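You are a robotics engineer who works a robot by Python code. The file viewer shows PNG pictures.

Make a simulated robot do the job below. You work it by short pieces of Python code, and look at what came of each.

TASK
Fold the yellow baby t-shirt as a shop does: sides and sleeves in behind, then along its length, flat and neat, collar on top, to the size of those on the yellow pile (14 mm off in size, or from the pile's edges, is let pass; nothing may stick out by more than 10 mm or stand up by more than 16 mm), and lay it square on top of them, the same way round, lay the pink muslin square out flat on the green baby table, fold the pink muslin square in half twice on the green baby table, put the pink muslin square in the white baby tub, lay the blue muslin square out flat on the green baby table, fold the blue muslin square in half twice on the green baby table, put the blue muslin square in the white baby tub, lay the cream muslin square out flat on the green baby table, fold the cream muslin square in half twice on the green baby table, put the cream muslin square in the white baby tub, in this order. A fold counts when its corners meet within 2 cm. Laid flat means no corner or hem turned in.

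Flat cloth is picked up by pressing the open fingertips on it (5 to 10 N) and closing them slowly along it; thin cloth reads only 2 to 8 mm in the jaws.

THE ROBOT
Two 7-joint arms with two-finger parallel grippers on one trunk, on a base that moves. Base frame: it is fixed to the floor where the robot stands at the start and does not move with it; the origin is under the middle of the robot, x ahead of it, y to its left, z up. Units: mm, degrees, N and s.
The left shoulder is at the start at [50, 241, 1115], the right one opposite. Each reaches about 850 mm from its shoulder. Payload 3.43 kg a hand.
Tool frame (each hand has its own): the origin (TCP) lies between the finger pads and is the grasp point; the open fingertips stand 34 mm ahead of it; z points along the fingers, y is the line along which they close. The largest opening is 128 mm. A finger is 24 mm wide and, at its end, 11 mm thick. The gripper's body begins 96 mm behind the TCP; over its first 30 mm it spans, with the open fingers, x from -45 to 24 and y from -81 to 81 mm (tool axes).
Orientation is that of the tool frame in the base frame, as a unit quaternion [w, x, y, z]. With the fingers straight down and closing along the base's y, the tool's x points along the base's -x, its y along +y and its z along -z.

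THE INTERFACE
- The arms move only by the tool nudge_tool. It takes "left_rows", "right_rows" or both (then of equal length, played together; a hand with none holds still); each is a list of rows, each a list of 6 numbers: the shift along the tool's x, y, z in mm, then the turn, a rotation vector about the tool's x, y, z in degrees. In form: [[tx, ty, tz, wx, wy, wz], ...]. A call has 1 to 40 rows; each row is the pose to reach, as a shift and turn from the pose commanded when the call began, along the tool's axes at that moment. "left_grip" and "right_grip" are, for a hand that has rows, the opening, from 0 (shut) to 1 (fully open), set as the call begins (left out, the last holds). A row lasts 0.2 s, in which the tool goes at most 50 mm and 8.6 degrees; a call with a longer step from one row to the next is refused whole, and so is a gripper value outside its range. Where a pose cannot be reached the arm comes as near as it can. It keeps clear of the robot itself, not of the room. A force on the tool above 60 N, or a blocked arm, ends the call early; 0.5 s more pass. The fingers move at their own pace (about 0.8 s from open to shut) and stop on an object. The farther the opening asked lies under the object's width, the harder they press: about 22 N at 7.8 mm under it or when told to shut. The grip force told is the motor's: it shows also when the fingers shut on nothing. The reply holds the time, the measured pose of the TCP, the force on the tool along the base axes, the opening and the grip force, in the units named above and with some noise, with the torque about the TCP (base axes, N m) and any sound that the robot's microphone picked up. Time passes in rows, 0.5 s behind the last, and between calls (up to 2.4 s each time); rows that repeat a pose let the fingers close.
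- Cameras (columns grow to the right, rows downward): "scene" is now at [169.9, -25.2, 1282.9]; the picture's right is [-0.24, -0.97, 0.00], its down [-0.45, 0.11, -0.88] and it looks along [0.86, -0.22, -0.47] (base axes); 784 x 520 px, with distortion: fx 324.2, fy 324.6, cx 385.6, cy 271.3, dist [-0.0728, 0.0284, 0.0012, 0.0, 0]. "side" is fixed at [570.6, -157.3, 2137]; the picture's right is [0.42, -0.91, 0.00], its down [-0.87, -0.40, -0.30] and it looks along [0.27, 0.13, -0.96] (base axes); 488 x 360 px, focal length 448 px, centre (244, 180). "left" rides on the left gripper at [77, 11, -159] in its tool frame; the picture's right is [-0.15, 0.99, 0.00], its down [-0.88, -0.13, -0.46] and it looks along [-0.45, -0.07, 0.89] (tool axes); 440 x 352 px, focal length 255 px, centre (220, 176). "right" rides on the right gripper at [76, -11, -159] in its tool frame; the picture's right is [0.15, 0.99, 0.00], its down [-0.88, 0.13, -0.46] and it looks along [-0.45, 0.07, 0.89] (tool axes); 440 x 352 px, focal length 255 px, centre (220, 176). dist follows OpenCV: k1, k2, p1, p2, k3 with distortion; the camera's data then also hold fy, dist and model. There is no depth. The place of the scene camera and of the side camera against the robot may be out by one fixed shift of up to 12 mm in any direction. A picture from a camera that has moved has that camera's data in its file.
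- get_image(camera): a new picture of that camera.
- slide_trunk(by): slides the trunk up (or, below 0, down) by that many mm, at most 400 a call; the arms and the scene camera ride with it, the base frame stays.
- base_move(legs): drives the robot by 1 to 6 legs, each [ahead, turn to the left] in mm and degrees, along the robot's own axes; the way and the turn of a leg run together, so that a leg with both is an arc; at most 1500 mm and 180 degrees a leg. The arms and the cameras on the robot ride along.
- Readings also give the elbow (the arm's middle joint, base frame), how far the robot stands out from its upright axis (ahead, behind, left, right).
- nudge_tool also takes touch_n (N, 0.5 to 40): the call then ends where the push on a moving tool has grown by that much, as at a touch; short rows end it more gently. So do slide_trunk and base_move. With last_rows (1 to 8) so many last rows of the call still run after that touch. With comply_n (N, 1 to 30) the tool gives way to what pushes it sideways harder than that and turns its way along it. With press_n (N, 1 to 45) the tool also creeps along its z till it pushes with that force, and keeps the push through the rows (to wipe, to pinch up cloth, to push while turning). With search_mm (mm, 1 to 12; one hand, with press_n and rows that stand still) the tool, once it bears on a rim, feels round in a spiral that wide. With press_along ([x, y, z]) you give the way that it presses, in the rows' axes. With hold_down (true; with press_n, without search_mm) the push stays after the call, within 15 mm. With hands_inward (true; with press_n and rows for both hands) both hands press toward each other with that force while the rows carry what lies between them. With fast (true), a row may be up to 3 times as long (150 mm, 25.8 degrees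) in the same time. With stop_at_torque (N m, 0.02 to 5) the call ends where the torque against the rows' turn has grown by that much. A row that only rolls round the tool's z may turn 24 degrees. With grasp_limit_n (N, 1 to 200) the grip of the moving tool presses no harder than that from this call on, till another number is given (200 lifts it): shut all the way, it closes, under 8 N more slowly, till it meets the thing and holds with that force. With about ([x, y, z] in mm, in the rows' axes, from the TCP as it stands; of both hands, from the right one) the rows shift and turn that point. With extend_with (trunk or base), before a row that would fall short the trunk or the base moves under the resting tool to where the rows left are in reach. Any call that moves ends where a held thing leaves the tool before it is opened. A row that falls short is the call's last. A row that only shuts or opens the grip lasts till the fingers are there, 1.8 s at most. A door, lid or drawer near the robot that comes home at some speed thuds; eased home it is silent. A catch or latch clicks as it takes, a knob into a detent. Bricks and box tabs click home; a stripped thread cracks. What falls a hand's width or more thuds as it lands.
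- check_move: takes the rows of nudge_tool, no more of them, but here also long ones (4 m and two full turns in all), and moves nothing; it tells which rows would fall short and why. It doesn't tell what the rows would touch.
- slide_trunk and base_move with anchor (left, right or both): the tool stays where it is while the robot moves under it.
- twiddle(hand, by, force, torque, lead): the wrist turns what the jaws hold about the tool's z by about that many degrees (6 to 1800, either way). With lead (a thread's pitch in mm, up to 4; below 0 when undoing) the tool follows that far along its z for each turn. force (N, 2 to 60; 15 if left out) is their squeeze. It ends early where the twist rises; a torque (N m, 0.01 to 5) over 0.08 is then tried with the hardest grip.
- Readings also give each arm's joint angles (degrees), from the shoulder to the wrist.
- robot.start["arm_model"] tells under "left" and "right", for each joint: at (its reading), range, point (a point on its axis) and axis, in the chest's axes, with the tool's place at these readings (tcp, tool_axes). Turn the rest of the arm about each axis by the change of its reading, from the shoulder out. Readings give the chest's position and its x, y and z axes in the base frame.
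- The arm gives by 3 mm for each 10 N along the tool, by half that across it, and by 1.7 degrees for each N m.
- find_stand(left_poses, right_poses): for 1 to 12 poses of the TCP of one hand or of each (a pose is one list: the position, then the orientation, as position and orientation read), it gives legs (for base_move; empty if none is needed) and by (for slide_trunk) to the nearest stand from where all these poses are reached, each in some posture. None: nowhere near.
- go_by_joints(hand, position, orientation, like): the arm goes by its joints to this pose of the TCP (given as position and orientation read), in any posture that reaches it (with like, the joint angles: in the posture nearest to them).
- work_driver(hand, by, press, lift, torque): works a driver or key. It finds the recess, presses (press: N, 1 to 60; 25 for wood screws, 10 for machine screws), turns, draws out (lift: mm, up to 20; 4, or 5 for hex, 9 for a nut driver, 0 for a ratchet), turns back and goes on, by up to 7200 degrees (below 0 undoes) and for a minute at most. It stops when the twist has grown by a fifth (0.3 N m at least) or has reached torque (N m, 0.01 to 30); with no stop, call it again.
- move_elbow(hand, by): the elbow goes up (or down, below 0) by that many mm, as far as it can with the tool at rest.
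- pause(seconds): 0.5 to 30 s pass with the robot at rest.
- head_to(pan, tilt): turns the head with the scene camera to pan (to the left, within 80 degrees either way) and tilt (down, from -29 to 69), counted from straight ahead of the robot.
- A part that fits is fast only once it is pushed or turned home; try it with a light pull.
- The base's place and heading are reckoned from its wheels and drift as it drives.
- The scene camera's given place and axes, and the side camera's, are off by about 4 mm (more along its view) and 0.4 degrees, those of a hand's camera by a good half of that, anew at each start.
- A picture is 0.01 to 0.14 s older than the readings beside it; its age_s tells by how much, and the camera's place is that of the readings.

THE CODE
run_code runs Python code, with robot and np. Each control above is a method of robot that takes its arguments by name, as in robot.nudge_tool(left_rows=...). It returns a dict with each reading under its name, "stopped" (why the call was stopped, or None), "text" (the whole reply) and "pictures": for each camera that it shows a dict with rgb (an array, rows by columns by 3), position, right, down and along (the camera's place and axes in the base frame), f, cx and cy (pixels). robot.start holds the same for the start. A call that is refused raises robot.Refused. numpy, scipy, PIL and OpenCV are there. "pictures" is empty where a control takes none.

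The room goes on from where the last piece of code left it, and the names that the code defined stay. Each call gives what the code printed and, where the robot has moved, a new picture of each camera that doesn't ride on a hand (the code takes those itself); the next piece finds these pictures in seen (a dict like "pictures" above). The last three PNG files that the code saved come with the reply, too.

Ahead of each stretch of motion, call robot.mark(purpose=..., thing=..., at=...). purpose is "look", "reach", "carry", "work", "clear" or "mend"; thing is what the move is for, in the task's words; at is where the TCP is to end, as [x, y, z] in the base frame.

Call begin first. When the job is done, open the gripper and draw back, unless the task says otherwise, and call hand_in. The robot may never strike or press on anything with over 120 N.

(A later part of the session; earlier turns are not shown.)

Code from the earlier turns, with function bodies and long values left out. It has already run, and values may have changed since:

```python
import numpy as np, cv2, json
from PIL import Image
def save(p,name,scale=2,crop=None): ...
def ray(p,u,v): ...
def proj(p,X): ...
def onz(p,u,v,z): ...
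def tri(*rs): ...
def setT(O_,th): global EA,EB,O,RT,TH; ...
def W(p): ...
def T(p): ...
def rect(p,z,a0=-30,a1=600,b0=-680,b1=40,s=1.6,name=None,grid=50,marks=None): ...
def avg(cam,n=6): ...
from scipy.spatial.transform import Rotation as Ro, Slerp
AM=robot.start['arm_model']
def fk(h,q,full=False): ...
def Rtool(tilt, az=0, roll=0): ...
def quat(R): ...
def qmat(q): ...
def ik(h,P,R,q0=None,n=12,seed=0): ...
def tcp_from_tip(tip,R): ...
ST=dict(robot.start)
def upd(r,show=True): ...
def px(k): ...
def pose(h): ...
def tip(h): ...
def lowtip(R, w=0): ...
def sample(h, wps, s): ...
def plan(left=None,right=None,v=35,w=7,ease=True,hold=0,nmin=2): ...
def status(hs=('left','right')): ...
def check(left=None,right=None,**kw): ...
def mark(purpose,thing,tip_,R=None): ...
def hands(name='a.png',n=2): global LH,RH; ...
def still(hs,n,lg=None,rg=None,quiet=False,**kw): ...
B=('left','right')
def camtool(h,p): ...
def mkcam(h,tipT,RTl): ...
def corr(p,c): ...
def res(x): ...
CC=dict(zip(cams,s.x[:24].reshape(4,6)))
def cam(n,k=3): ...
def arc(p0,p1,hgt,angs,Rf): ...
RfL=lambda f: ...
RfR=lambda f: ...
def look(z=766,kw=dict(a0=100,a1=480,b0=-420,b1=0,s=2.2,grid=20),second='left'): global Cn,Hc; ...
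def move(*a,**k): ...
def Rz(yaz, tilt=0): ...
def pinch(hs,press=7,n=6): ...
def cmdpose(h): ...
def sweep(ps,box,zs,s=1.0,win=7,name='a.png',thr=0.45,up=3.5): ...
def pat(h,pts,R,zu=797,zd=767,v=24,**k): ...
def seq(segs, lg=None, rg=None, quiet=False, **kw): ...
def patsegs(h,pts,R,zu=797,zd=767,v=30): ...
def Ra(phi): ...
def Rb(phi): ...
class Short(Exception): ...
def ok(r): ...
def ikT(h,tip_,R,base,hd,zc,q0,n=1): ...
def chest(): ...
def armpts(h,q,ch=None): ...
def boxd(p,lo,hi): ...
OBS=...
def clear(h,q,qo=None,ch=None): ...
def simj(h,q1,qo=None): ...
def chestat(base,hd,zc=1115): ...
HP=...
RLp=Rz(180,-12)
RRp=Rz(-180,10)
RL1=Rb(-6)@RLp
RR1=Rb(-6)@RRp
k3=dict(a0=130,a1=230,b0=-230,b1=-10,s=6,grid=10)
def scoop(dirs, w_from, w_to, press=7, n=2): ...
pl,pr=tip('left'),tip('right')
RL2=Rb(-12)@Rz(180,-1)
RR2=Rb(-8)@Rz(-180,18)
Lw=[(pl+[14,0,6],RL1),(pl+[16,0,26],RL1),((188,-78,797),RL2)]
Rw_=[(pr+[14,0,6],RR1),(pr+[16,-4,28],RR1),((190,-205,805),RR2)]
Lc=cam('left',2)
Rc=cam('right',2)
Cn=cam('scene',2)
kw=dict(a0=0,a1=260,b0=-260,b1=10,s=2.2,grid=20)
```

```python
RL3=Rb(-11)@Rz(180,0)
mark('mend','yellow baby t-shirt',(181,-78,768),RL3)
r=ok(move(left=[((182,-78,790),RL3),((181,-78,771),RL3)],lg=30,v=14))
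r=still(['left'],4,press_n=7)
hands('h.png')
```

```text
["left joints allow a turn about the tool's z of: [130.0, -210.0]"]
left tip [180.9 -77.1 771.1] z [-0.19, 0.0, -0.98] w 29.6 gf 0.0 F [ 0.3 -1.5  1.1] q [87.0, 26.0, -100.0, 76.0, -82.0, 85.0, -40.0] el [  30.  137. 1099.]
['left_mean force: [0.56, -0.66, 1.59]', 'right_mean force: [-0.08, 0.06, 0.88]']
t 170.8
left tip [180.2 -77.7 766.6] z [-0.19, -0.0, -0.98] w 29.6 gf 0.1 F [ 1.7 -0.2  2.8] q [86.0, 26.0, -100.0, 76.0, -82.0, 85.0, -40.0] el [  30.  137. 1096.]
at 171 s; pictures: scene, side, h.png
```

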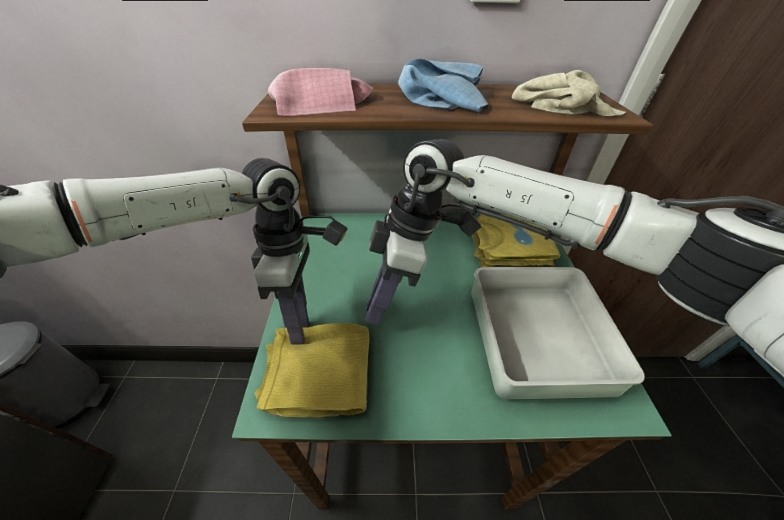

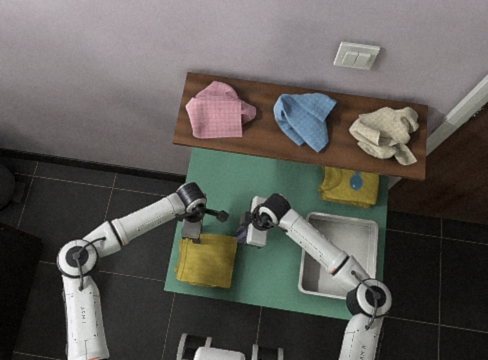

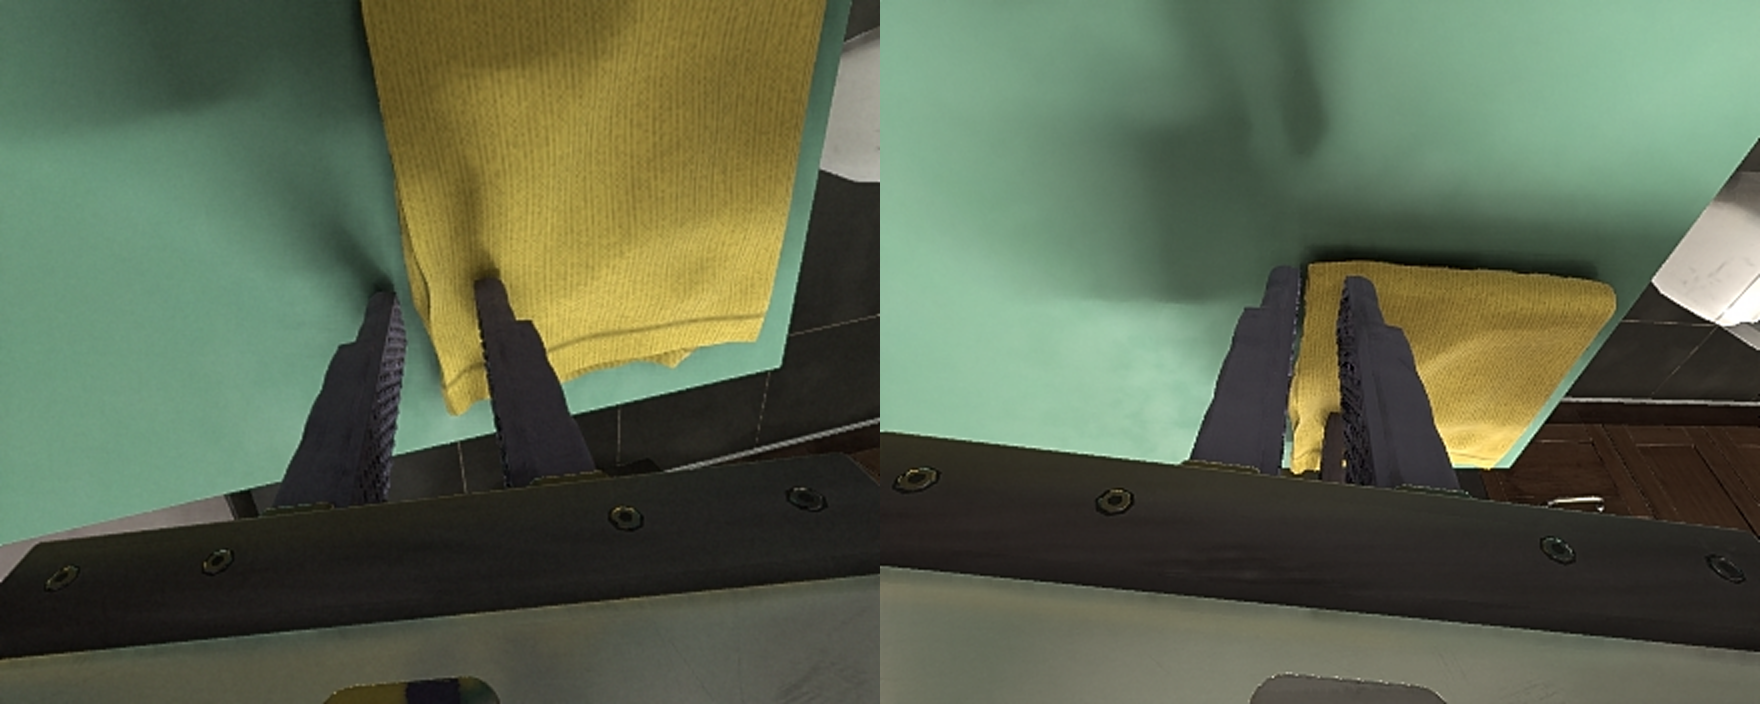

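```python
r=scoop({'left':(-0.75,0,0)},30,0,press=7,n=6)
print(r['text'][-400:])
hands('h.png')
```

```text
left tip [170.1 -77.6 767.1] z [-0.19, -0.0, -0.98] w 5.6 gf 22.3 F [ 1.3 -0.1  7.5] q [86.0, 28.0, -100.0, 80.0, -82.0, 84.0, -38.0] el [  27.  143. 1097.]
.1, 146.2]
right_elbow: [734.0, -402.0, 1063.0]
left joints allow a turn about the tool's z of: [130.0, -210.0]
trunk travel left (down, up): [-287.0, 114.0]
robot x, y, heading: [314.5, -207.6, 16.4]
stands out: [580.0, 280.0, 440.0, 370.0]
chest position: [313.9, -207.9, 1118.6]
chest axes: [[0.9604, 0.2786, 0.0005], [-0.2786, 0.9604, 0.0002], [-0.0004, -0.0003, 1.0]]
head pan, tilt: [0.0, 45.0]
at 172 s; pictures: scene, side, h.png
```

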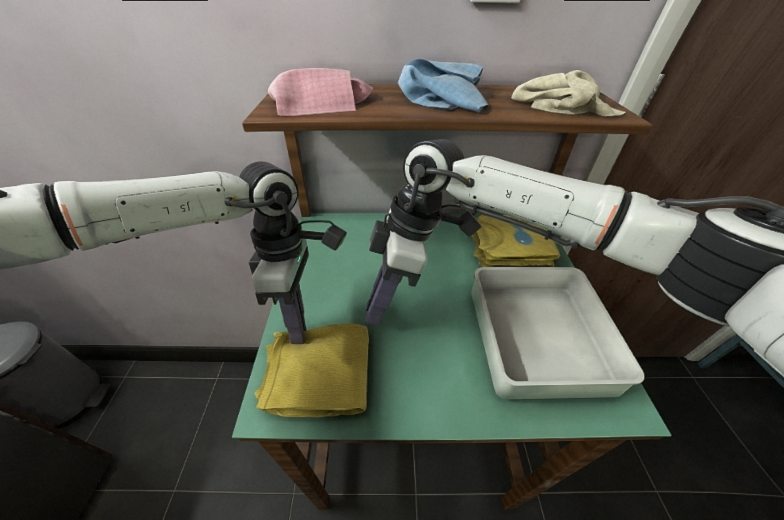

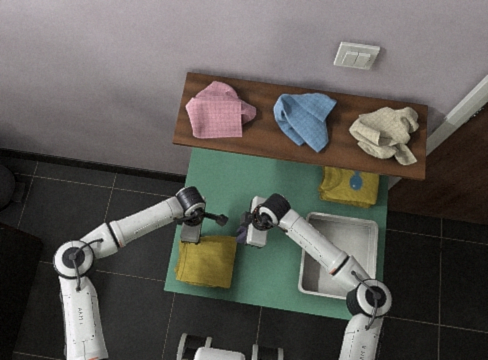

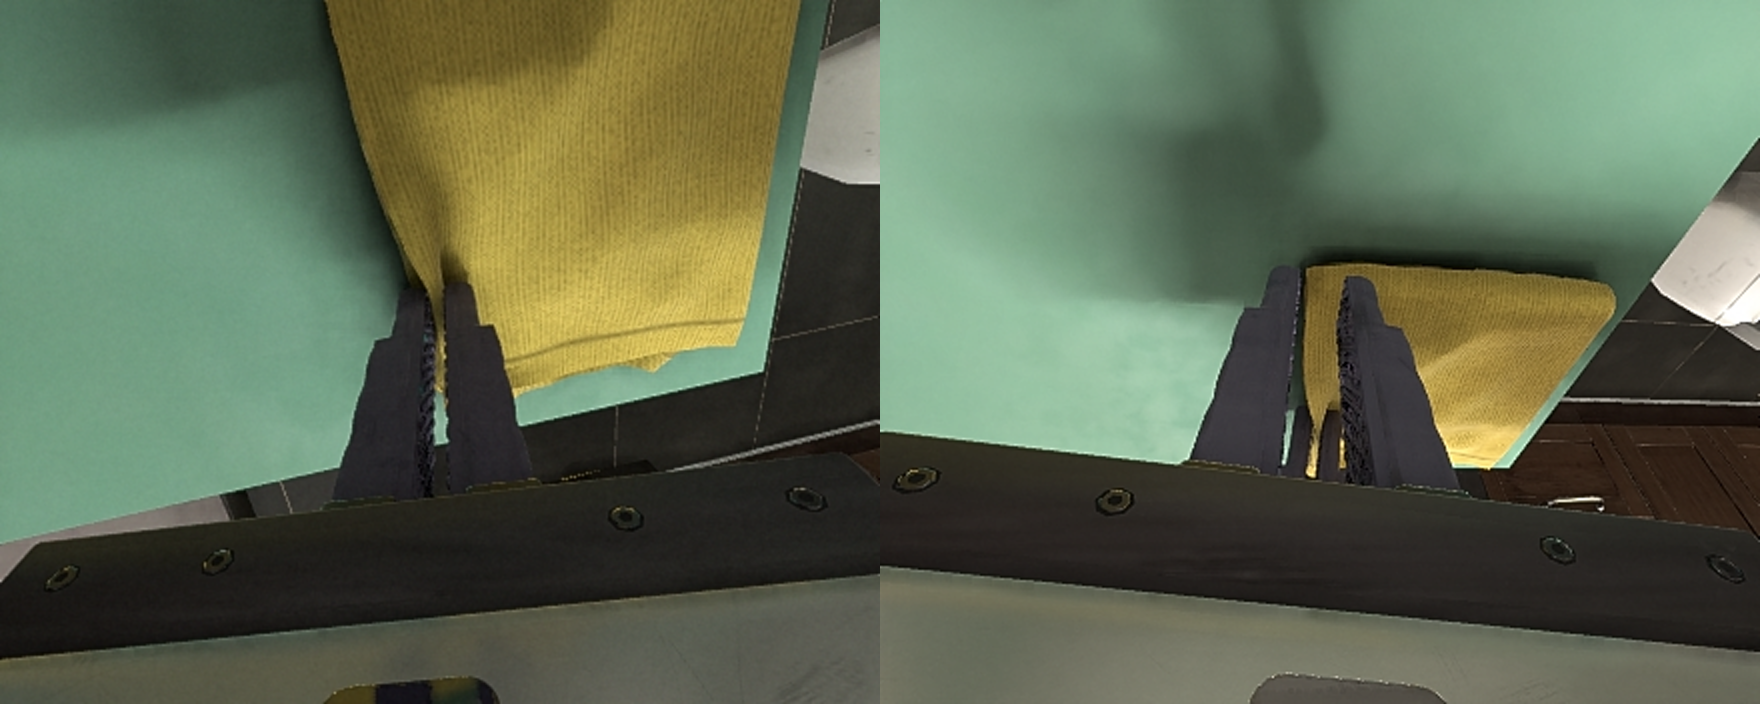

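```python
c,A=chest(); print(c, np.degrees(np.arctan2(A[1,0],A[0,0])))
base=(c[0],c[1]); hd=np.degrees(np.arctan2(A[1,0],A[0,0]))
ql0=np.array(ST['left_joint angles']); qr0=np.array(ST['right_joint angles'])
for tl,tr in [(-20,2),(-18,2),(-16,3),(-14,4),(-12,10),(-10,8),(-10,6)]:
    ql=ikT('left',(172,-77.6,775),Rb(-11)@Rz(180,tl),base,hd,c[2],ql0); qr=ikT('right',(181,-175,767),Rb(-11)@Rz(-180,tr),base,hd,c[2],qr0)
    print(tl,tr,round(ql[0],1),round(qr[0],1),ql[2].round(),qr[2].round(),clear('left',ql[2],qr[2]),clear('right',qr[2],ql[2])['other'])
print(HP.min(0),HP.max(0),len(HP))
kw=dict(a0=120,a1=230,b0=-220,b1=-10,s=4,grid=10)
Image.fromarray(np.vstack([rect(corr(LH,CC['left']),772,**kw),rect(corr(RH,CC['right']),772,**kw)])).save('a.png')
```

```text
[-306.8 -223.8 1118.6] -0.17321855509410217
-20 2 0.0 0.0 [ 79.  40. -91.  82. -75.  76. -50.] [  84.   -6. -100.   49.  -78.   84.  144.] {'shelf': 83.0, 'musl': 115.0, 'tub': 303.0, 'table': 5.0, 'wall': 283.0, 'other': 26.0} 26.0
-18 2 0.0 0.0 [ 80.  39. -92.  82. -75.  77. -48.] [  84.   -6. -100.   49.  -78.   84.  144.] {'shelf': 81.0, 'musl': 112.0, 'tub': 303.0, 'table': 6.0, 'wall': 282.0, 'other': 19.0} 19.0
-16 3 0.0 0.0 [ 82.  38. -93.  82. -76.  78. -47.] [  84.   -5. -100.   50.  -78.   83.  144.] {'shelf': 80.0, 'musl': 109.0, 'tub': 303.0, 'table': 6.0, 'wall': 282.0, 'other': 15.0} 15.0
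-14 4 0.0 0.0 [ 83.  37. -94.  82. -77.  78. -46.] [ 84.  -4. -99.  52. -77.  83. 144.] {'shelf': 79.0, 'musl': 108.0, 'tub': 296.0, 'table': 7.0, 'wall': 282.0, 'other': 11.0} 11.0
-12 10 0.0 0.0 [ 84.  36. -96.  82. -77.  79. -45.] [ 84.   2. -98.  58. -76.  78. 144.] {'shelf': 78.0, 'musl': 107.0, 'tub': 289.0, 'table': 7.0, 'wall': 282.0, 'other': 24.0} 24.0
-10 8 0.0 0.0 [ 85.  34. -97.  82. -78.  80. -44.] [ 84.  -0. -99.  56. -76.  79. 144.] {'shelf': 78.0, 'musl': 106.0, 'tub': 282.0, 'table': 7.0, 'wall': 282.0, 'other': 10.0} 10.0
-10 6 0.0 0.0 [ 85.  34. -97.  82. -78.  80. -44.] [ 84.  -2. -99.  54. -77.  81. 144.] {'shelf': 78.0, 'musl': 106.0, 'tub': 282.0, 'table': 7.0, 'wall': 282.0, 'other': 4.0} 4.0
[ -47.  -67. -195.] [102.  67.  34.] 48
at 172 s; pictures: a.png
```

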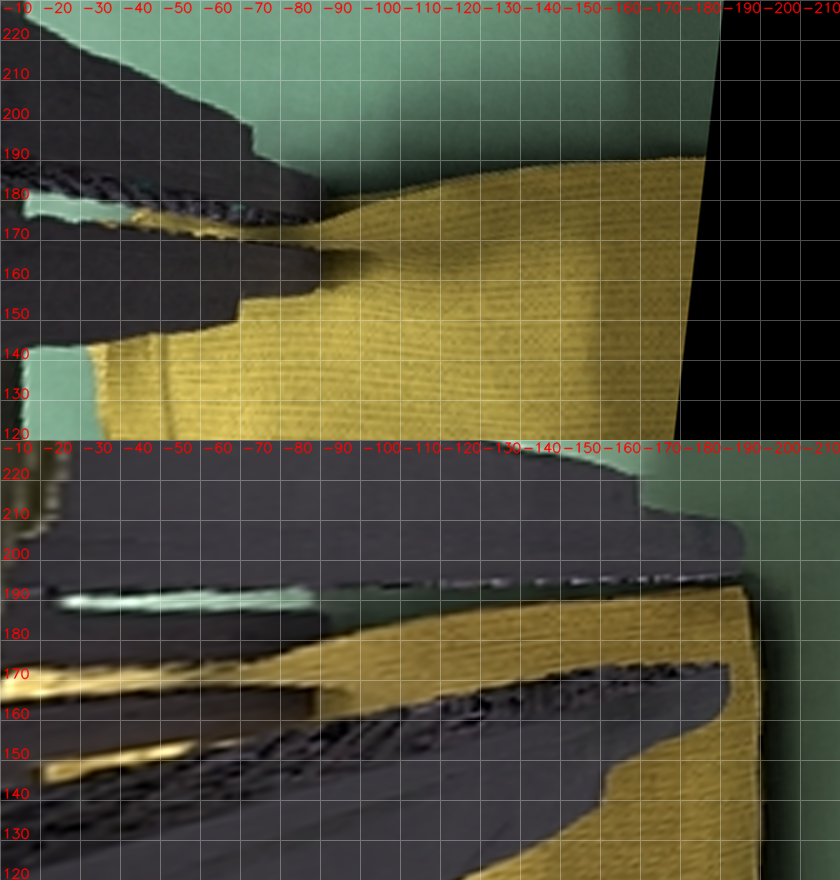

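```python
RL4=Rb(-11)@Rz(180,-18); RR4=Rb(-11)@Rz(-180,2)
mark('reach','yellow baby t-shirt',(182,-177,768),RR4)
r=ok(move(left=[((170.5,-77.6,771.5),Rb(-11)@Rz(180,-14)),((170.5,-77.6,772),RL4),((170.5,-77.6,772),RL4)],
          right=[((185,-188,800),Rb(-10)@Rz(-180,8)),((182.5,-177,786),RR4),((182,-177,770),RR4)],rg=30,v=14,w=5))
r=still(['right'],4,press_n=7)
hands('h.png')
```

```text
["left joints allow a turn about the tool's z of: [120.0, -240.0]", "right joints allow a turn about the tool's z of: [20.0, -310.0]"]
left tip [169.7 -76.8 771.9] z [-0.18, -0.31, -0.93] w 5.6 gf 21.6 F [-0.1 -0.1  3.5] q [81.0, 40.0, -94.0, 83.0, -75.0, 76.0, -48.0] el [  -7.  199. 1078.]
right tip [ 182.3 -177.3  770.7] z [-0.19, 0.04, -0.98] w 30.2 gf 0.0 F [0.2 0.1 1.6] q [81.0, -5.0, -91.0, 50.0, -87.0, 89.0, 145.0] el [  46. -420. 1069.]
['left_mean force: [-0.15, -0.19, 3.52]', 'right_mean force: [-0.13, 0.27, 2.45]']
t 175.7
right tip [ 181.1 -177.1  766. ] z [-0.19, 0.04, -0.98] w 30.2 gf 0.1 F [0.1 0.3 3.4] q [80.0, -5.0, -91.0, 50.0, -87.0, 88.0, 145.0] el [  46. -420. 1067.]
at 176 s; pictures: scene, side, h.png
```

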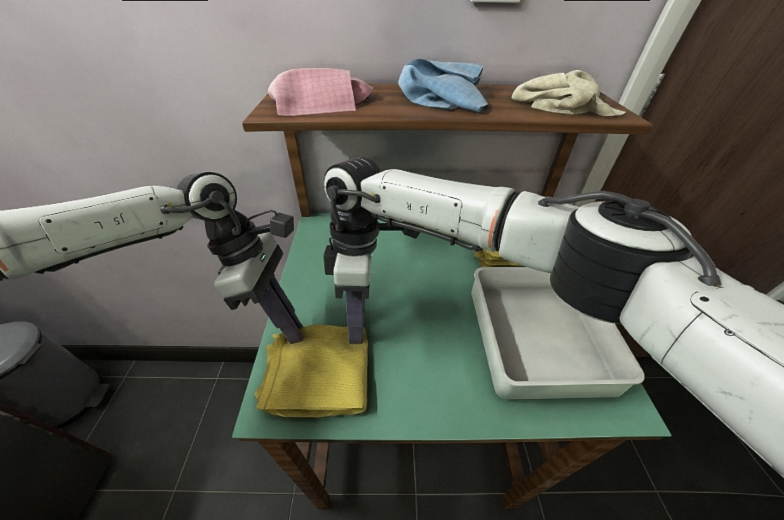

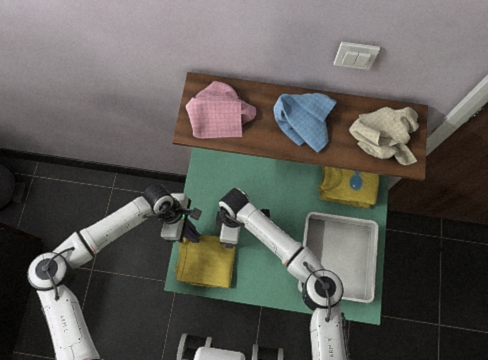

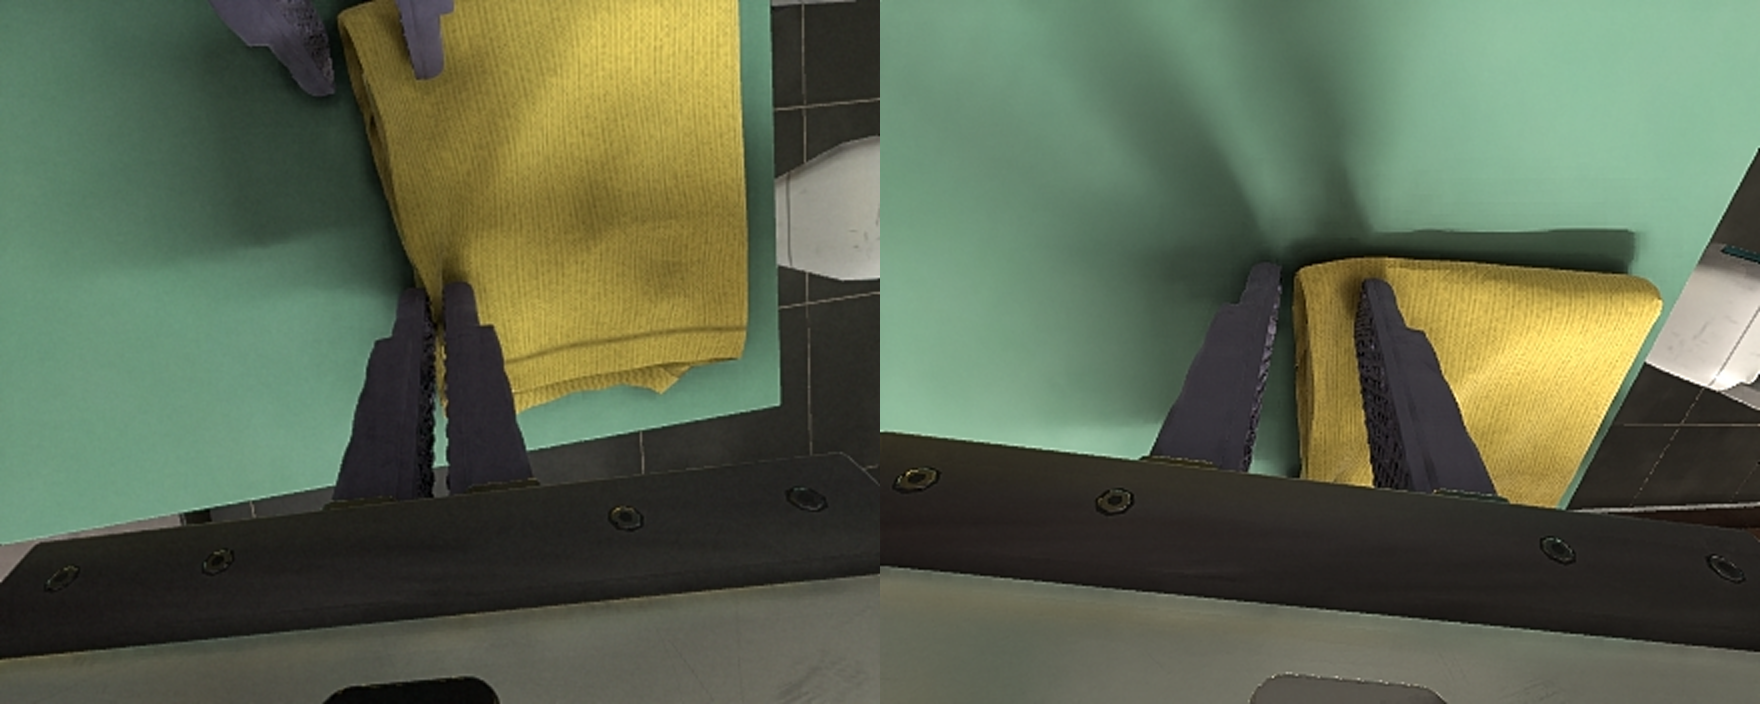

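```python
r=scoop({'right':(-0.75,0,0)},30,0,press=7,n=5)
if ST['right_width']>3.5:
    RLq=Rz(180,-11); RRq=Rz(-180,9)
    mark('carry','yellow baby t-shirt',(165,-128,815),RLq)
    r=ok(move(left=[((170,-77.3,785),Rb(-8)@Rz(180,-15)),((165,-77,815),RLq)],right=[((170.5,-177.2,783),Rb(-8)@Rz(-180,5)),((165.5,-177.5,815),RRq)],v=16,w=4))
hands('h.png')
```

```text
right tip [ 170.7 -176.4  766.9] z [-0.19, 0.04, -0.98] w 5.6 gf 21.8 F [1.8 1.  6.6] q [80.0, -3.0, -91.0, 55.0, -87.0, 88.0, 148.0] el [  48. -430. 1066.]
["left joints allow a turn about the tool's z of: [130.0, -210.0]", "right joints allow a turn about the tool's z of: [10.0, -330.0]"]
left tip [164.4 -77.1 814.5] z [-0.0, -0.19, -0.98] w 5.6 gf 22.2 F [-0.  -1.5  0.3] q [88.0, 43.0, -95.0, 100.0, -86.0, 75.0, -34.0] el [ -14.  212. 1110.]
right tip [ 164.5 -178.2  814.8] z [0.0, 0.15, -0.99] w 5.4 gf 21.7 F [0.5 0.6 0.1] q [84.0, 10.0, -89.0, 81.0, -92.0, 81.0, 161.0] el [  51. -498. 1089.]
at 179 s; pictures: scene, side, h.png
```

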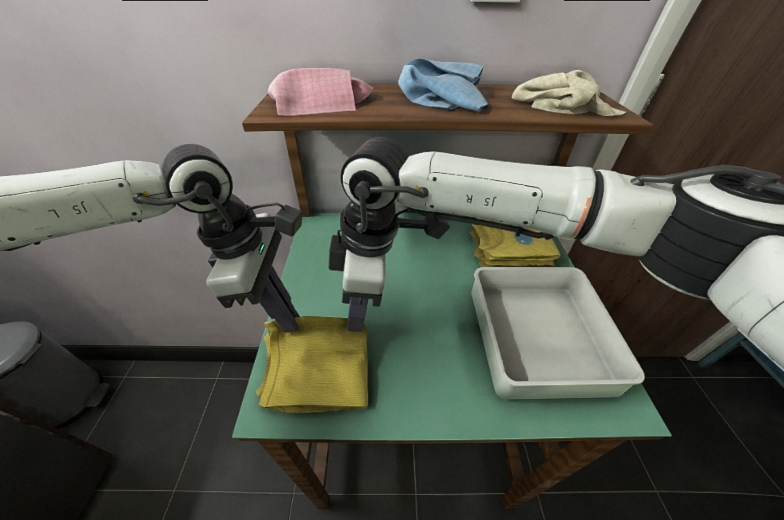

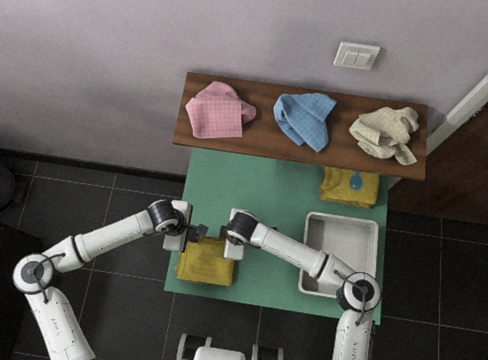

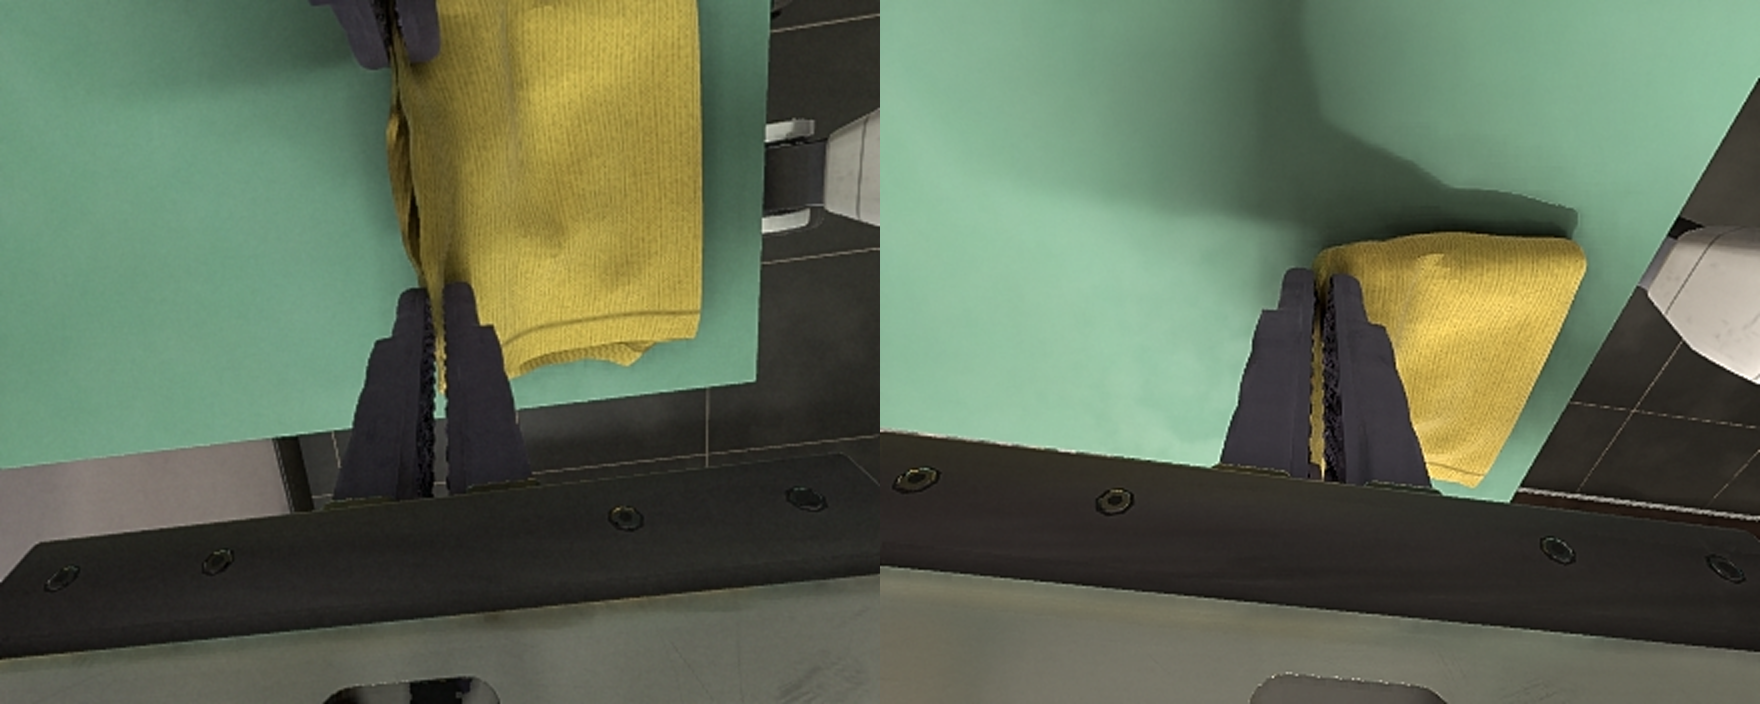

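```python
print(AM['left']['range'],AM['right']['range'])
def Rzz(d): return Ro.from_euler('z',d,degrees=True).as_matrix()
def simpath(wl,wr,base,hd,zc,ql,qr,nsub=3,show=True):
    ch=chestat(base,hd,zc); worst={}
    for i in range(len(wl)-1):
        for t in np.linspace(0,1,nsub+1)[(1 if i else 0):]:
            out=[]
            for h,w,q in (('left',wl,ql),('right',wr,qr)):
                p=np.array(w[i][0],float)*(1-t)+np.array(w[i+1][0],float)*t
                R=w[i][1]@Ro.from_rotvec(Ro.from_matrix(w[i][1].T@w[i+1][1]).as_rotvec()*t).as_matrix()
                out.append(ikT(h,p,R,base,hd,zc,q))
            ql,qr=out[0][2],out[1][2]
            cl=clear('left',ql,qr,ch); cr=clear('right',qr,ql,ch)
            if show and (t==1 or (t==0 and i==0) or out[0][0]>1 or out[1][0]>1): print(i,round(t,2),'e',round(out[0][0],1),round(out[1][0],1),ql.round().astype(int),qr.round().astype(int),[int(min(cl[k],cr[k])) for k in cl])
            for k in cl: worst[k]=min(worst.get(k,999),cl[k],cr[k])
    print(worst); return ql,qr
c,A=chest(); base=(c[0],c[1]); hd=np.degrees(np.arctan2(A[1,0],A[0,0]))
ql=np.array(ST['left_joint angles']); qr=np.array(ST['right_joint angles'])
for aa,tl in ((165,0),(190,0),(165,20),(190,20),(165,-10)):
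    print('---',aa,tl)
    wl=[((165,-77,815),RLq),((aa,-77,980),Rb(tl)@RLq)]; wr=[((165,-177.5,815),RRq),((aa,-177.5,980),Rb(tl)@RRq)]
    simpath(wl,wr,base,hd,c[2],ql,qr)
```

```text
[[-66.0, 170.0], [-23.0, 147.0], [-147.0, 147.0], [2.0, 144.0], [-164.0, 164.0], [-115.0, 115.0], [-172.0, 172.0]] [[-66.0, 170.0], [-23.0, 147.0], [-147.0, 147.0], [2.0, 144.0], [-164.0, 164.0], [-115.0, 115.0], [-172.0, 172.0]]
--- 165 0
0 0.0 e 0.0 0.0 [ 88  43 -94 100 -86  76 -34] [  93    9 -101   81  -83   72  161] [127, 159, 176, 51, 323, 22]
0 1.0 e 0.0 0.0 [113  41 -98  95 -66  86 -36] [ 119    6 -108   76  -54   76  153] [122, 143, 253, 216, 323, 22]
{'shelf': 118.0, 'musl': 143.0, 'tub': 176.0, 'table': 51.0, 'wall': 323.0, 'other': 22.0}
--- 190 0
0 0.0 e 0.0 0.0 [ 88  43 -94 100 -86  76 -34] [  93    9 -101   81  -83   72  161] [127, 159, 176, 51, 323, 22]
0 1.0 e 0.0 0.0 [112  38 -99  88 -66  87 -40] [ 116    4 -106   69  -56   80  149] [98, 118, 253, 216, 298, 22]
{'shelf': 98.0, 'musl': 118.0, 'tub': 176.0, 'table': 51.0, 'wall': 298.0, 'other': 22.0}
--- 165 20
0 0.0 e 0.0 0.0 [ 88  43 -94 100 -86  76 -34] [  93    9 -101   81  -83   72  161] [127, 159, 176, 51, 323, 22]
0 1.0 e 0.0 0.0 [109  51 -91 118 -87  79 -23] [ 129    9 -113   99  -72   60  172] [170, 189, 249, 209, 369, 22]
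{'shelf': 127.0, 'musl': 159.0, 'tub': 176.0, 'table': 51.0, 'wall': 323.0, 'other': 22.0}
--- 190 20
0 0.0 e 0.0 0.0 [ 88  43 -94 100 -86  76 -34] [  93    9 -101   81  -83   72  161] [127, 159, 176, 51, 323, 22]
0 1.0 e 0.0 0.0 [108  48 -91 112 -87  78 -27] [ 117   11 -101   94  -82   71  170] [146, 164, 249, 209, 344, 22]
{'shelf': 127.0, 'musl': 157.0, 'tub': 176.0, 'table': 51.0, 'wall': 323.0, 'other': 22.0}
--- 165 -10
0 0.0 e 0.0 0.0 [ 88  43 -94 100 -86  76 -34] [  93    9 -101   81  -83   72  161] [127, 159, 176, 51, 323, 22]
0 1.0 e 0.0 0.0 [ 113   35 -103   83  -57   92  -42] [ 115    2 -107   62  -48   86  146] [99, 113, 251, 212, 292, 22]
{'shelf': 99.0, 'musl': 113.0, 'tub': 176.0, 'table': 51.0, 'wall': 292.0, 'other': 22.0}
at 179 s; pictures: none, as the robot has not moved
```

```python
def rider(p,R,b0,h0,b1,h1):
    M=Rzz(h1-h0); return M@(np.array(p,float)-np.r_[b0,0])+np.r_[b1,0], M@R
SH=-408.5; bl,br=-77.3+SH,-177.8+SH
def trial(b1,h1,zc=1118,aa=175,show=True):
    pl,Rl=rider((aa,-77.3,978),RLq,base,hd,b1,h1); pr,Rr=rider((aa,-177.8,978),RRq,base,hd,b1,h1)
    q_l=ikT('left',pl,Rl,b1,h1,zc,np.array([112,38,-99,88,-66,87,-40.]))[2]; q_r=ikT('right',pr,Rr,b1,h1,zc,np.array([116,4,-106,69,-56,80,149.]))[2]
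    print('start',pl.round(),pr.round())
    pts=[(345,-60,968,45),(420,0,950,72),(484,0,937,77),(425,0,872,68),(365,0,815,45)]
    wl=[(pl,Rl)]+[((a,bl-db,z),Rb(t)@RLq) for a,db,z,t in pts]; wr=[(pr,Rr)]+[((a,br-db,z),Rb(t)@RRq) for a,db,z,t in pts]
    return simpath(wl,wr,b1,h1,zc,q_l,q_r,show=show)
for b1,h1 in (((-222,-277),-26),((-235,-330),-20),((-240,-400),-12),((-250,-500),0)):
    print('=====',b1,h1); trial(b1,h1)
```

```text
===== (-222, -277) -26
start [ 275. -355.  978.] [ 231. -445.  978.]
0 0.0 e 0.0 0.0 [112  40 -98  93 -66  86 -37] [ 118    6 -107   73  -55   78  152] [28, 17, 149, 214, 192, 22]
0 1.0 e 0.0 0.0 [ 113   27 -108  112 -120   81   22] [  85   26  -77   94 -117   62  131] [53, 69, 132, 190, 194, 22]
1 1.0 e 0.0 0.0 [ 106    9 -125   97 -150   83   36] [  51   21  -47   87 -144   38  107] [26, 54, 97, 162, 127, 22]
2 1.0 e 0.0 0.0 [ 100   10 -127   85 -159   76   35] [  53   10  -45   66 -139   25   92] [16, 38, 85, 137, 64, 22]
3 1.0 e 0.0 0.0 [  96    9 -126   91 -154   80   38] [  45   16  -45   79 -144   35   99] [68, 98, 29, 91, 120, 22]
4 1.0 e 0.0 0.0 [  92   15 -113   94 -138   74   27] [  66   27  -74   82 -125   47  117] [80, 96, 27, 37, 174, 22]
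{'shelf': 8.0, 'musl': 17.0, 'tub': 27.0, 'table': 37.0, 'wall': 64.0, 'other': 19.0}
===== (-235, -330) -20
start [ 268. -355.  978.] [ 233. -450.  978.]
0 0.0 e 0.0 0.0 [112  40 -98  93 -66  86 -37] [ 118    6 -107   73  -55   78  152] [28, 27, 149, 214, 203, 22]
0 1.0 e 0.0 0.0 [ 110   30 -105  114 -123   78   15] [  90   27  -83   98 -119   62  144] [53, 69, 132, 190, 194, 22]
1 1.0 e 0.0 0.0 [ 105   12 -124   99 -154   79   34] [  47   21  -45   93 -156   44  117] [26, 54, 97, 156, 127, 22]
2 1.0 e 0.0 0.0 [ 100   11 -126   86 -163   72   34] [  46    7  -33   74 -155   32   96] [16, 38, 73, 116, 64, 22]
3 1.0 e 0.0 0.0 [  96   11 -125   93 -159   76   36] [  38   13  -37   86 -156   41  103] [68, 98, 29, 91, 120, 22]
4 1.0 e 0.0 0.0 [  90   17 -112   96 -141   71   23] [  60   28  -68   89 -135   54  125] [87, 120, 27, 37, 174, 22]
{'shelf': 8.0, 'musl': 27.0, 'tub': 27.0, 'table': 37.0, 'wall': 64.0, 'other': 20.0}
===== (-240, -400) -12
start [ 261. -355.  978.] [ 241. -454.  978.]
0 0.0 e 0.0 0.0 [112  40 -98  93 -66  86 -37] [ 118    6 -107   73  -55   78  152] [31, 38, 149, 214, 215, 22]
0 1.0 e 0.0 0.0 [ 106   34 -101  115 -125   75    6] [  99   28  -93  104 -121   63  160] [53, 69, 132, 190, 194, 22]
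1 1.0 e 0.0 7.5 [ 103   16 -121  103 -160   75   30] [  50   27  -51  101 -164   50  133] [24, 51, 97, 162, 126, 26]
2 0.33 e 0.0 9.7 [ 102   15 -122   98 -163   72   30] [  42   18  -39   95 -164   48  118] [5, 38, 90, 145, 105, 29]
2 0.67 e 0.0 10.0 [ 103   12 -128   93 -164   68   35] [  36    6  -24   89 -164   44   98] [7, 35, 68, 92, 84, 31]
2 1.0 e 0.0 8.2 [ 105    8 -134   88 -164   65   40] [  34   -8  -10   83 -164   41   77] [16, 38, 37, 72, 64, 29]
3 0.33 e 0.0 9.6 [ 102   10 -130   91 -164   67   38] [  33    1  -19   87 -164   43   90] [32, 57, 47, 77, 82, 31]
3 0.67 e 0.0 10.1 [  99   12 -127   94 -164   69   36] [  33    9  -28   91 -164   45  102] [47, 76, 46, 93, 101, 31]
3 1.0 e 0.0 9.9 [  96   13 -125   96 -164   71   34] [  34   16  -36   94 -164   47  113] [65, 95, 29, 91, 120, 30]
4 1.0 e 0.0 0.0 [  88   20 -109   99 -144   68   16] [  53   29  -61   97 -147   63  135] [87, 120, 27, 37, 174, 22]
{'shelf': 5.0, 'musl': 35.0, 'tub': 27.0, 'table': 37.0, 'wall': 64.0, 'other': 21.0}
===== (-250, -500) 0
start [ 231. -352.  978.] [ 231. -453.  978.]
0 0.0 e 0.0 0.0 [112  40 -98  93 -66  86 -37] [ 118    6 -107   73  -55   78  152] [59, 77, 149, 214, 257, 22]
0 1.0 e 0.0 0.0 [  99   36  -94  111 -124   67  -11] [  82   24  -73  106 -135   85  163] [53, 69, 132, 190, 194, 22]
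1 1.0 e 0.0 19.7 [ 113   10 -134  102 -164   58   41] [  80   36  -88  107 -164   62  172] [16, 42, 97, 162, 124, 20]
2 0.33 e 0.6 24.3 [ 118    0 -147   96 -164   53   57] [  81   35  -90  101 -164   58  172] [0, 23, 90, 154, 103, 19]
2 0.67 e 4.8 28.8 [ 115   -1 -147   91 -164   52   56] [  81   33  -91   96 -164   54  172] [0, 15, 89, 148, 81, 16]
2 1.0 e 8.8 33.2 [ 112   -2 -147   85 -164   51   54] [  82   31  -93   90 -164   50  172] [0, 18, 90, 142, 59, 13]
3 0.33 e 6.6 30.9 [ 112   -2 -147   88 -164   52   55] [  80   32  -92   94 -164   52  172] [14, 36, 69, 126, 78, 14]
3 0.67 e 4.5 28.7 [ 111   -1 -147   92 -164   53   56] [  77   33  -91   97 -164   54  172] [32, 57, 48, 110, 98, 16]
3 1.0 e 2.5 26.7 [ 111   -1 -147   94 -164   53   57] [  74   34  -90  100 -164   56  172] [51, 79, 30, 91, 117, 18]
4 0.33 e 0.0 8.5 [ 100   14 -128   97 -160   54   32] [  71   34  -88  102 -164   59  172] [70, 101, 28, 72, 137, 20]
4 1.0 e 0.0 0.0 [  82   23 -102   98 -146   60    0] [  49   29  -60  103 -157   73  148] [87, 120, 27, 37, 174, 22]
{'shelf': 0.0, 'musl': 15.0, 'tub': 27.0, 'table': 37.0, 'wall': 59.0, 'other': 13.0}
at 179 s; pictures: none, as the robot has not moved
```

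```python
mark('carry','yellow baby t-shirt',(163,-128,978),RLq)
L=[((150,-77.3,860),RLq),((150,-77.3,915),RLq),((163,-77.3,978),RLq)]
Rr_=[((150,-177.8,860),RRq),((150,-177.8,915),RRq),((163,-177.8,978),RRq)]
check(L,Rr_,v=22)
```

```text
10 rows: every row is in reach
at 179 s; pictures: scene, side
```

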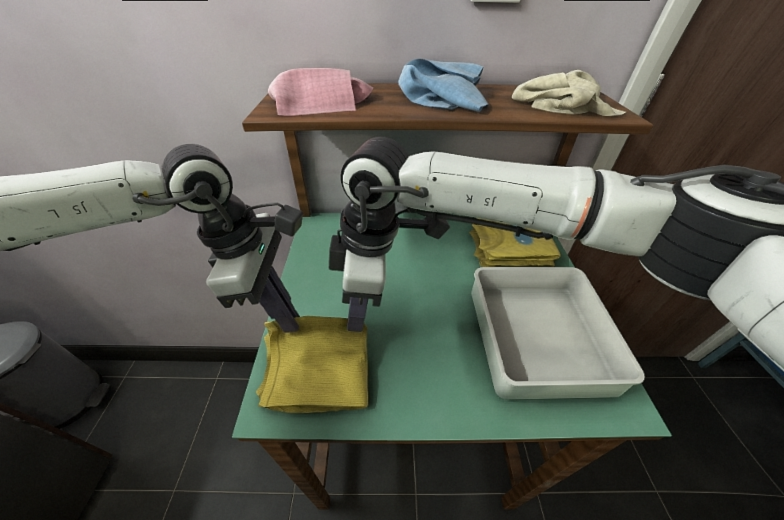

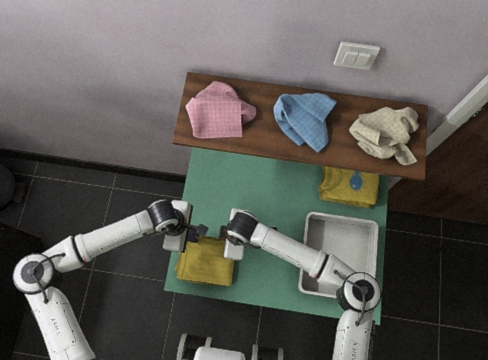

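```python
L=[((160,-77.3,880),RLq),((163,-77.3,978),RLq)]
Rr_=[((160,-177.8,880),RRq),((163,-177.8,978),RRq)]
r=ok(move(L,Rr_,v=22))
hands('h.png'); Cn=cam('scene',2); save(Cn,'s.png',3,(180,120,480,400))
```

```text
["left joints allow a turn about the tool's z of: [140.0, -210.0]", "right joints allow a turn about the tool's z of: [10.0, -330.0]"]
left tip [161.  -77.4 977.8] z [-0.0, -0.19, -0.98] w 5.6 gf 21.7 F [ 0.3 -1.1  1.1] q [105.0, 41.0, -87.0, 96.0, -71.0, 92.0, -33.0] el [ -17.  206. 1180.]
right tip [ 162.  -177.6  977.5] z [-0.0, 0.15, -0.99] w 5.4 gf 22.0 F [-0.1  0.3  0. ] q [100.0, 7.0, -79.0, 77.0, -80.0, 96.0, 161.0] el [  48. -486. 1171.]
at 182 s; pictures: scene, side, h.png, s.png
```

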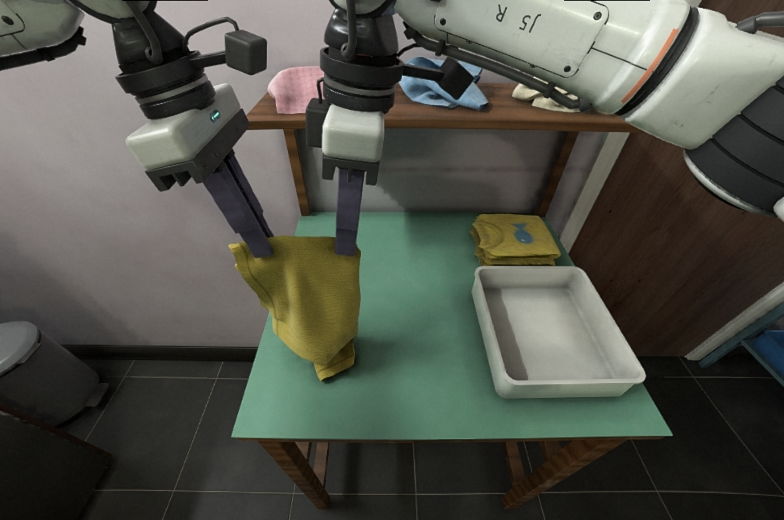

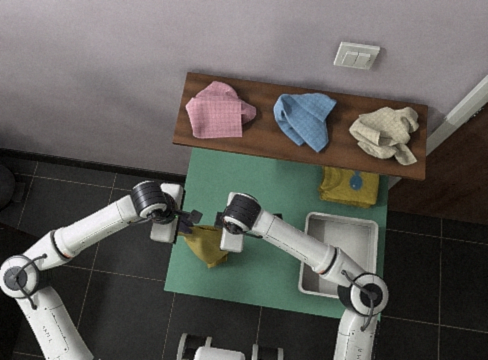

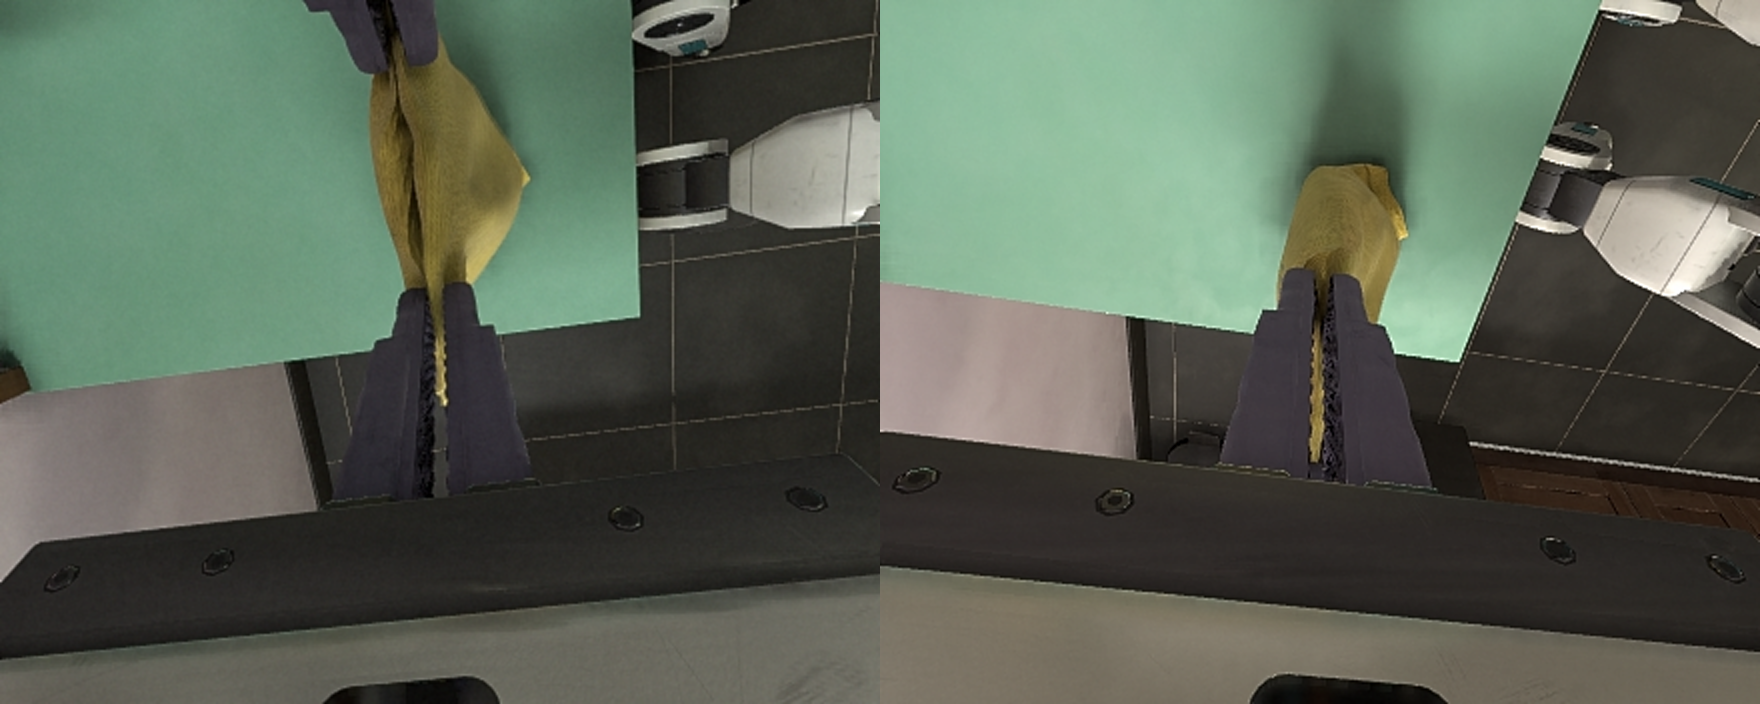

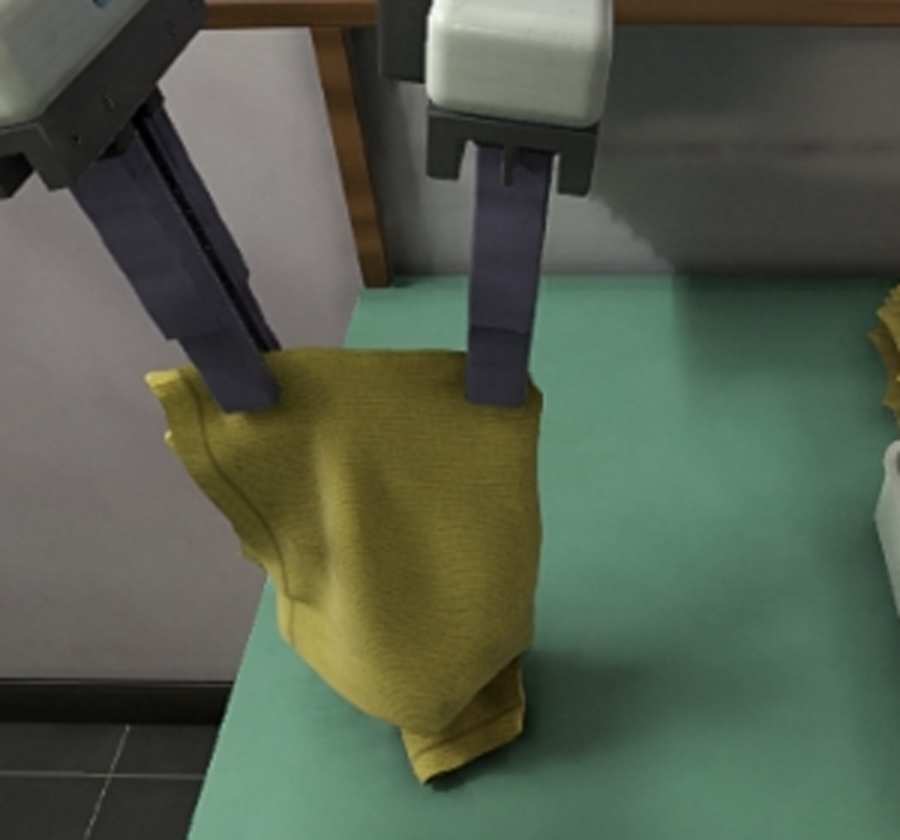

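```python
Cn=cam('scene',4); Lc=cam('left',4); Rc=cam('right',4); Sd=cam('side',4)
print(T(Cn['position']),T(Lc['position']),T(Rc['position']),T(Sd['position']))
def gam(im,g=0.7): return (255*(im/255.)**g).astype(np.uint8)
a=cv2.resize(gam(Cn['rgb'][220:390,220:380]),None,fx=6,fy=6,interpolation=cv2.INTER_CUBIC)
b=cv2.resize(gam(Sd['rgb'][195:280,165:245]),None,fx=12,fy=12,interpolation=cv2.INTER_CUBIC)
Image.fromarray(np.hstack([a,b])).save('s.png')
a=cv2.resize(gam(Lc['rgb'][0:170,160:290]),None,fx=6,fy=6,interpolation=cv2.INTER_CUBIC)
b=cv2.resize(gam(Rc['rgb'][50:220,170:300]),None,fx=6,fy=6,interpolation=cv2.INTER_CUBIC)
Image.fromarray(np.hstack([a,b])).save('h.png')
```

```text
[-148.6 -223.9 1248.6] [ 150.  -118.6 1182.6] [ 174.8 -280.8 1158. ] [ -45.  -250.8 2134.9]
at 182 s; pictures: s.png, h.png
```

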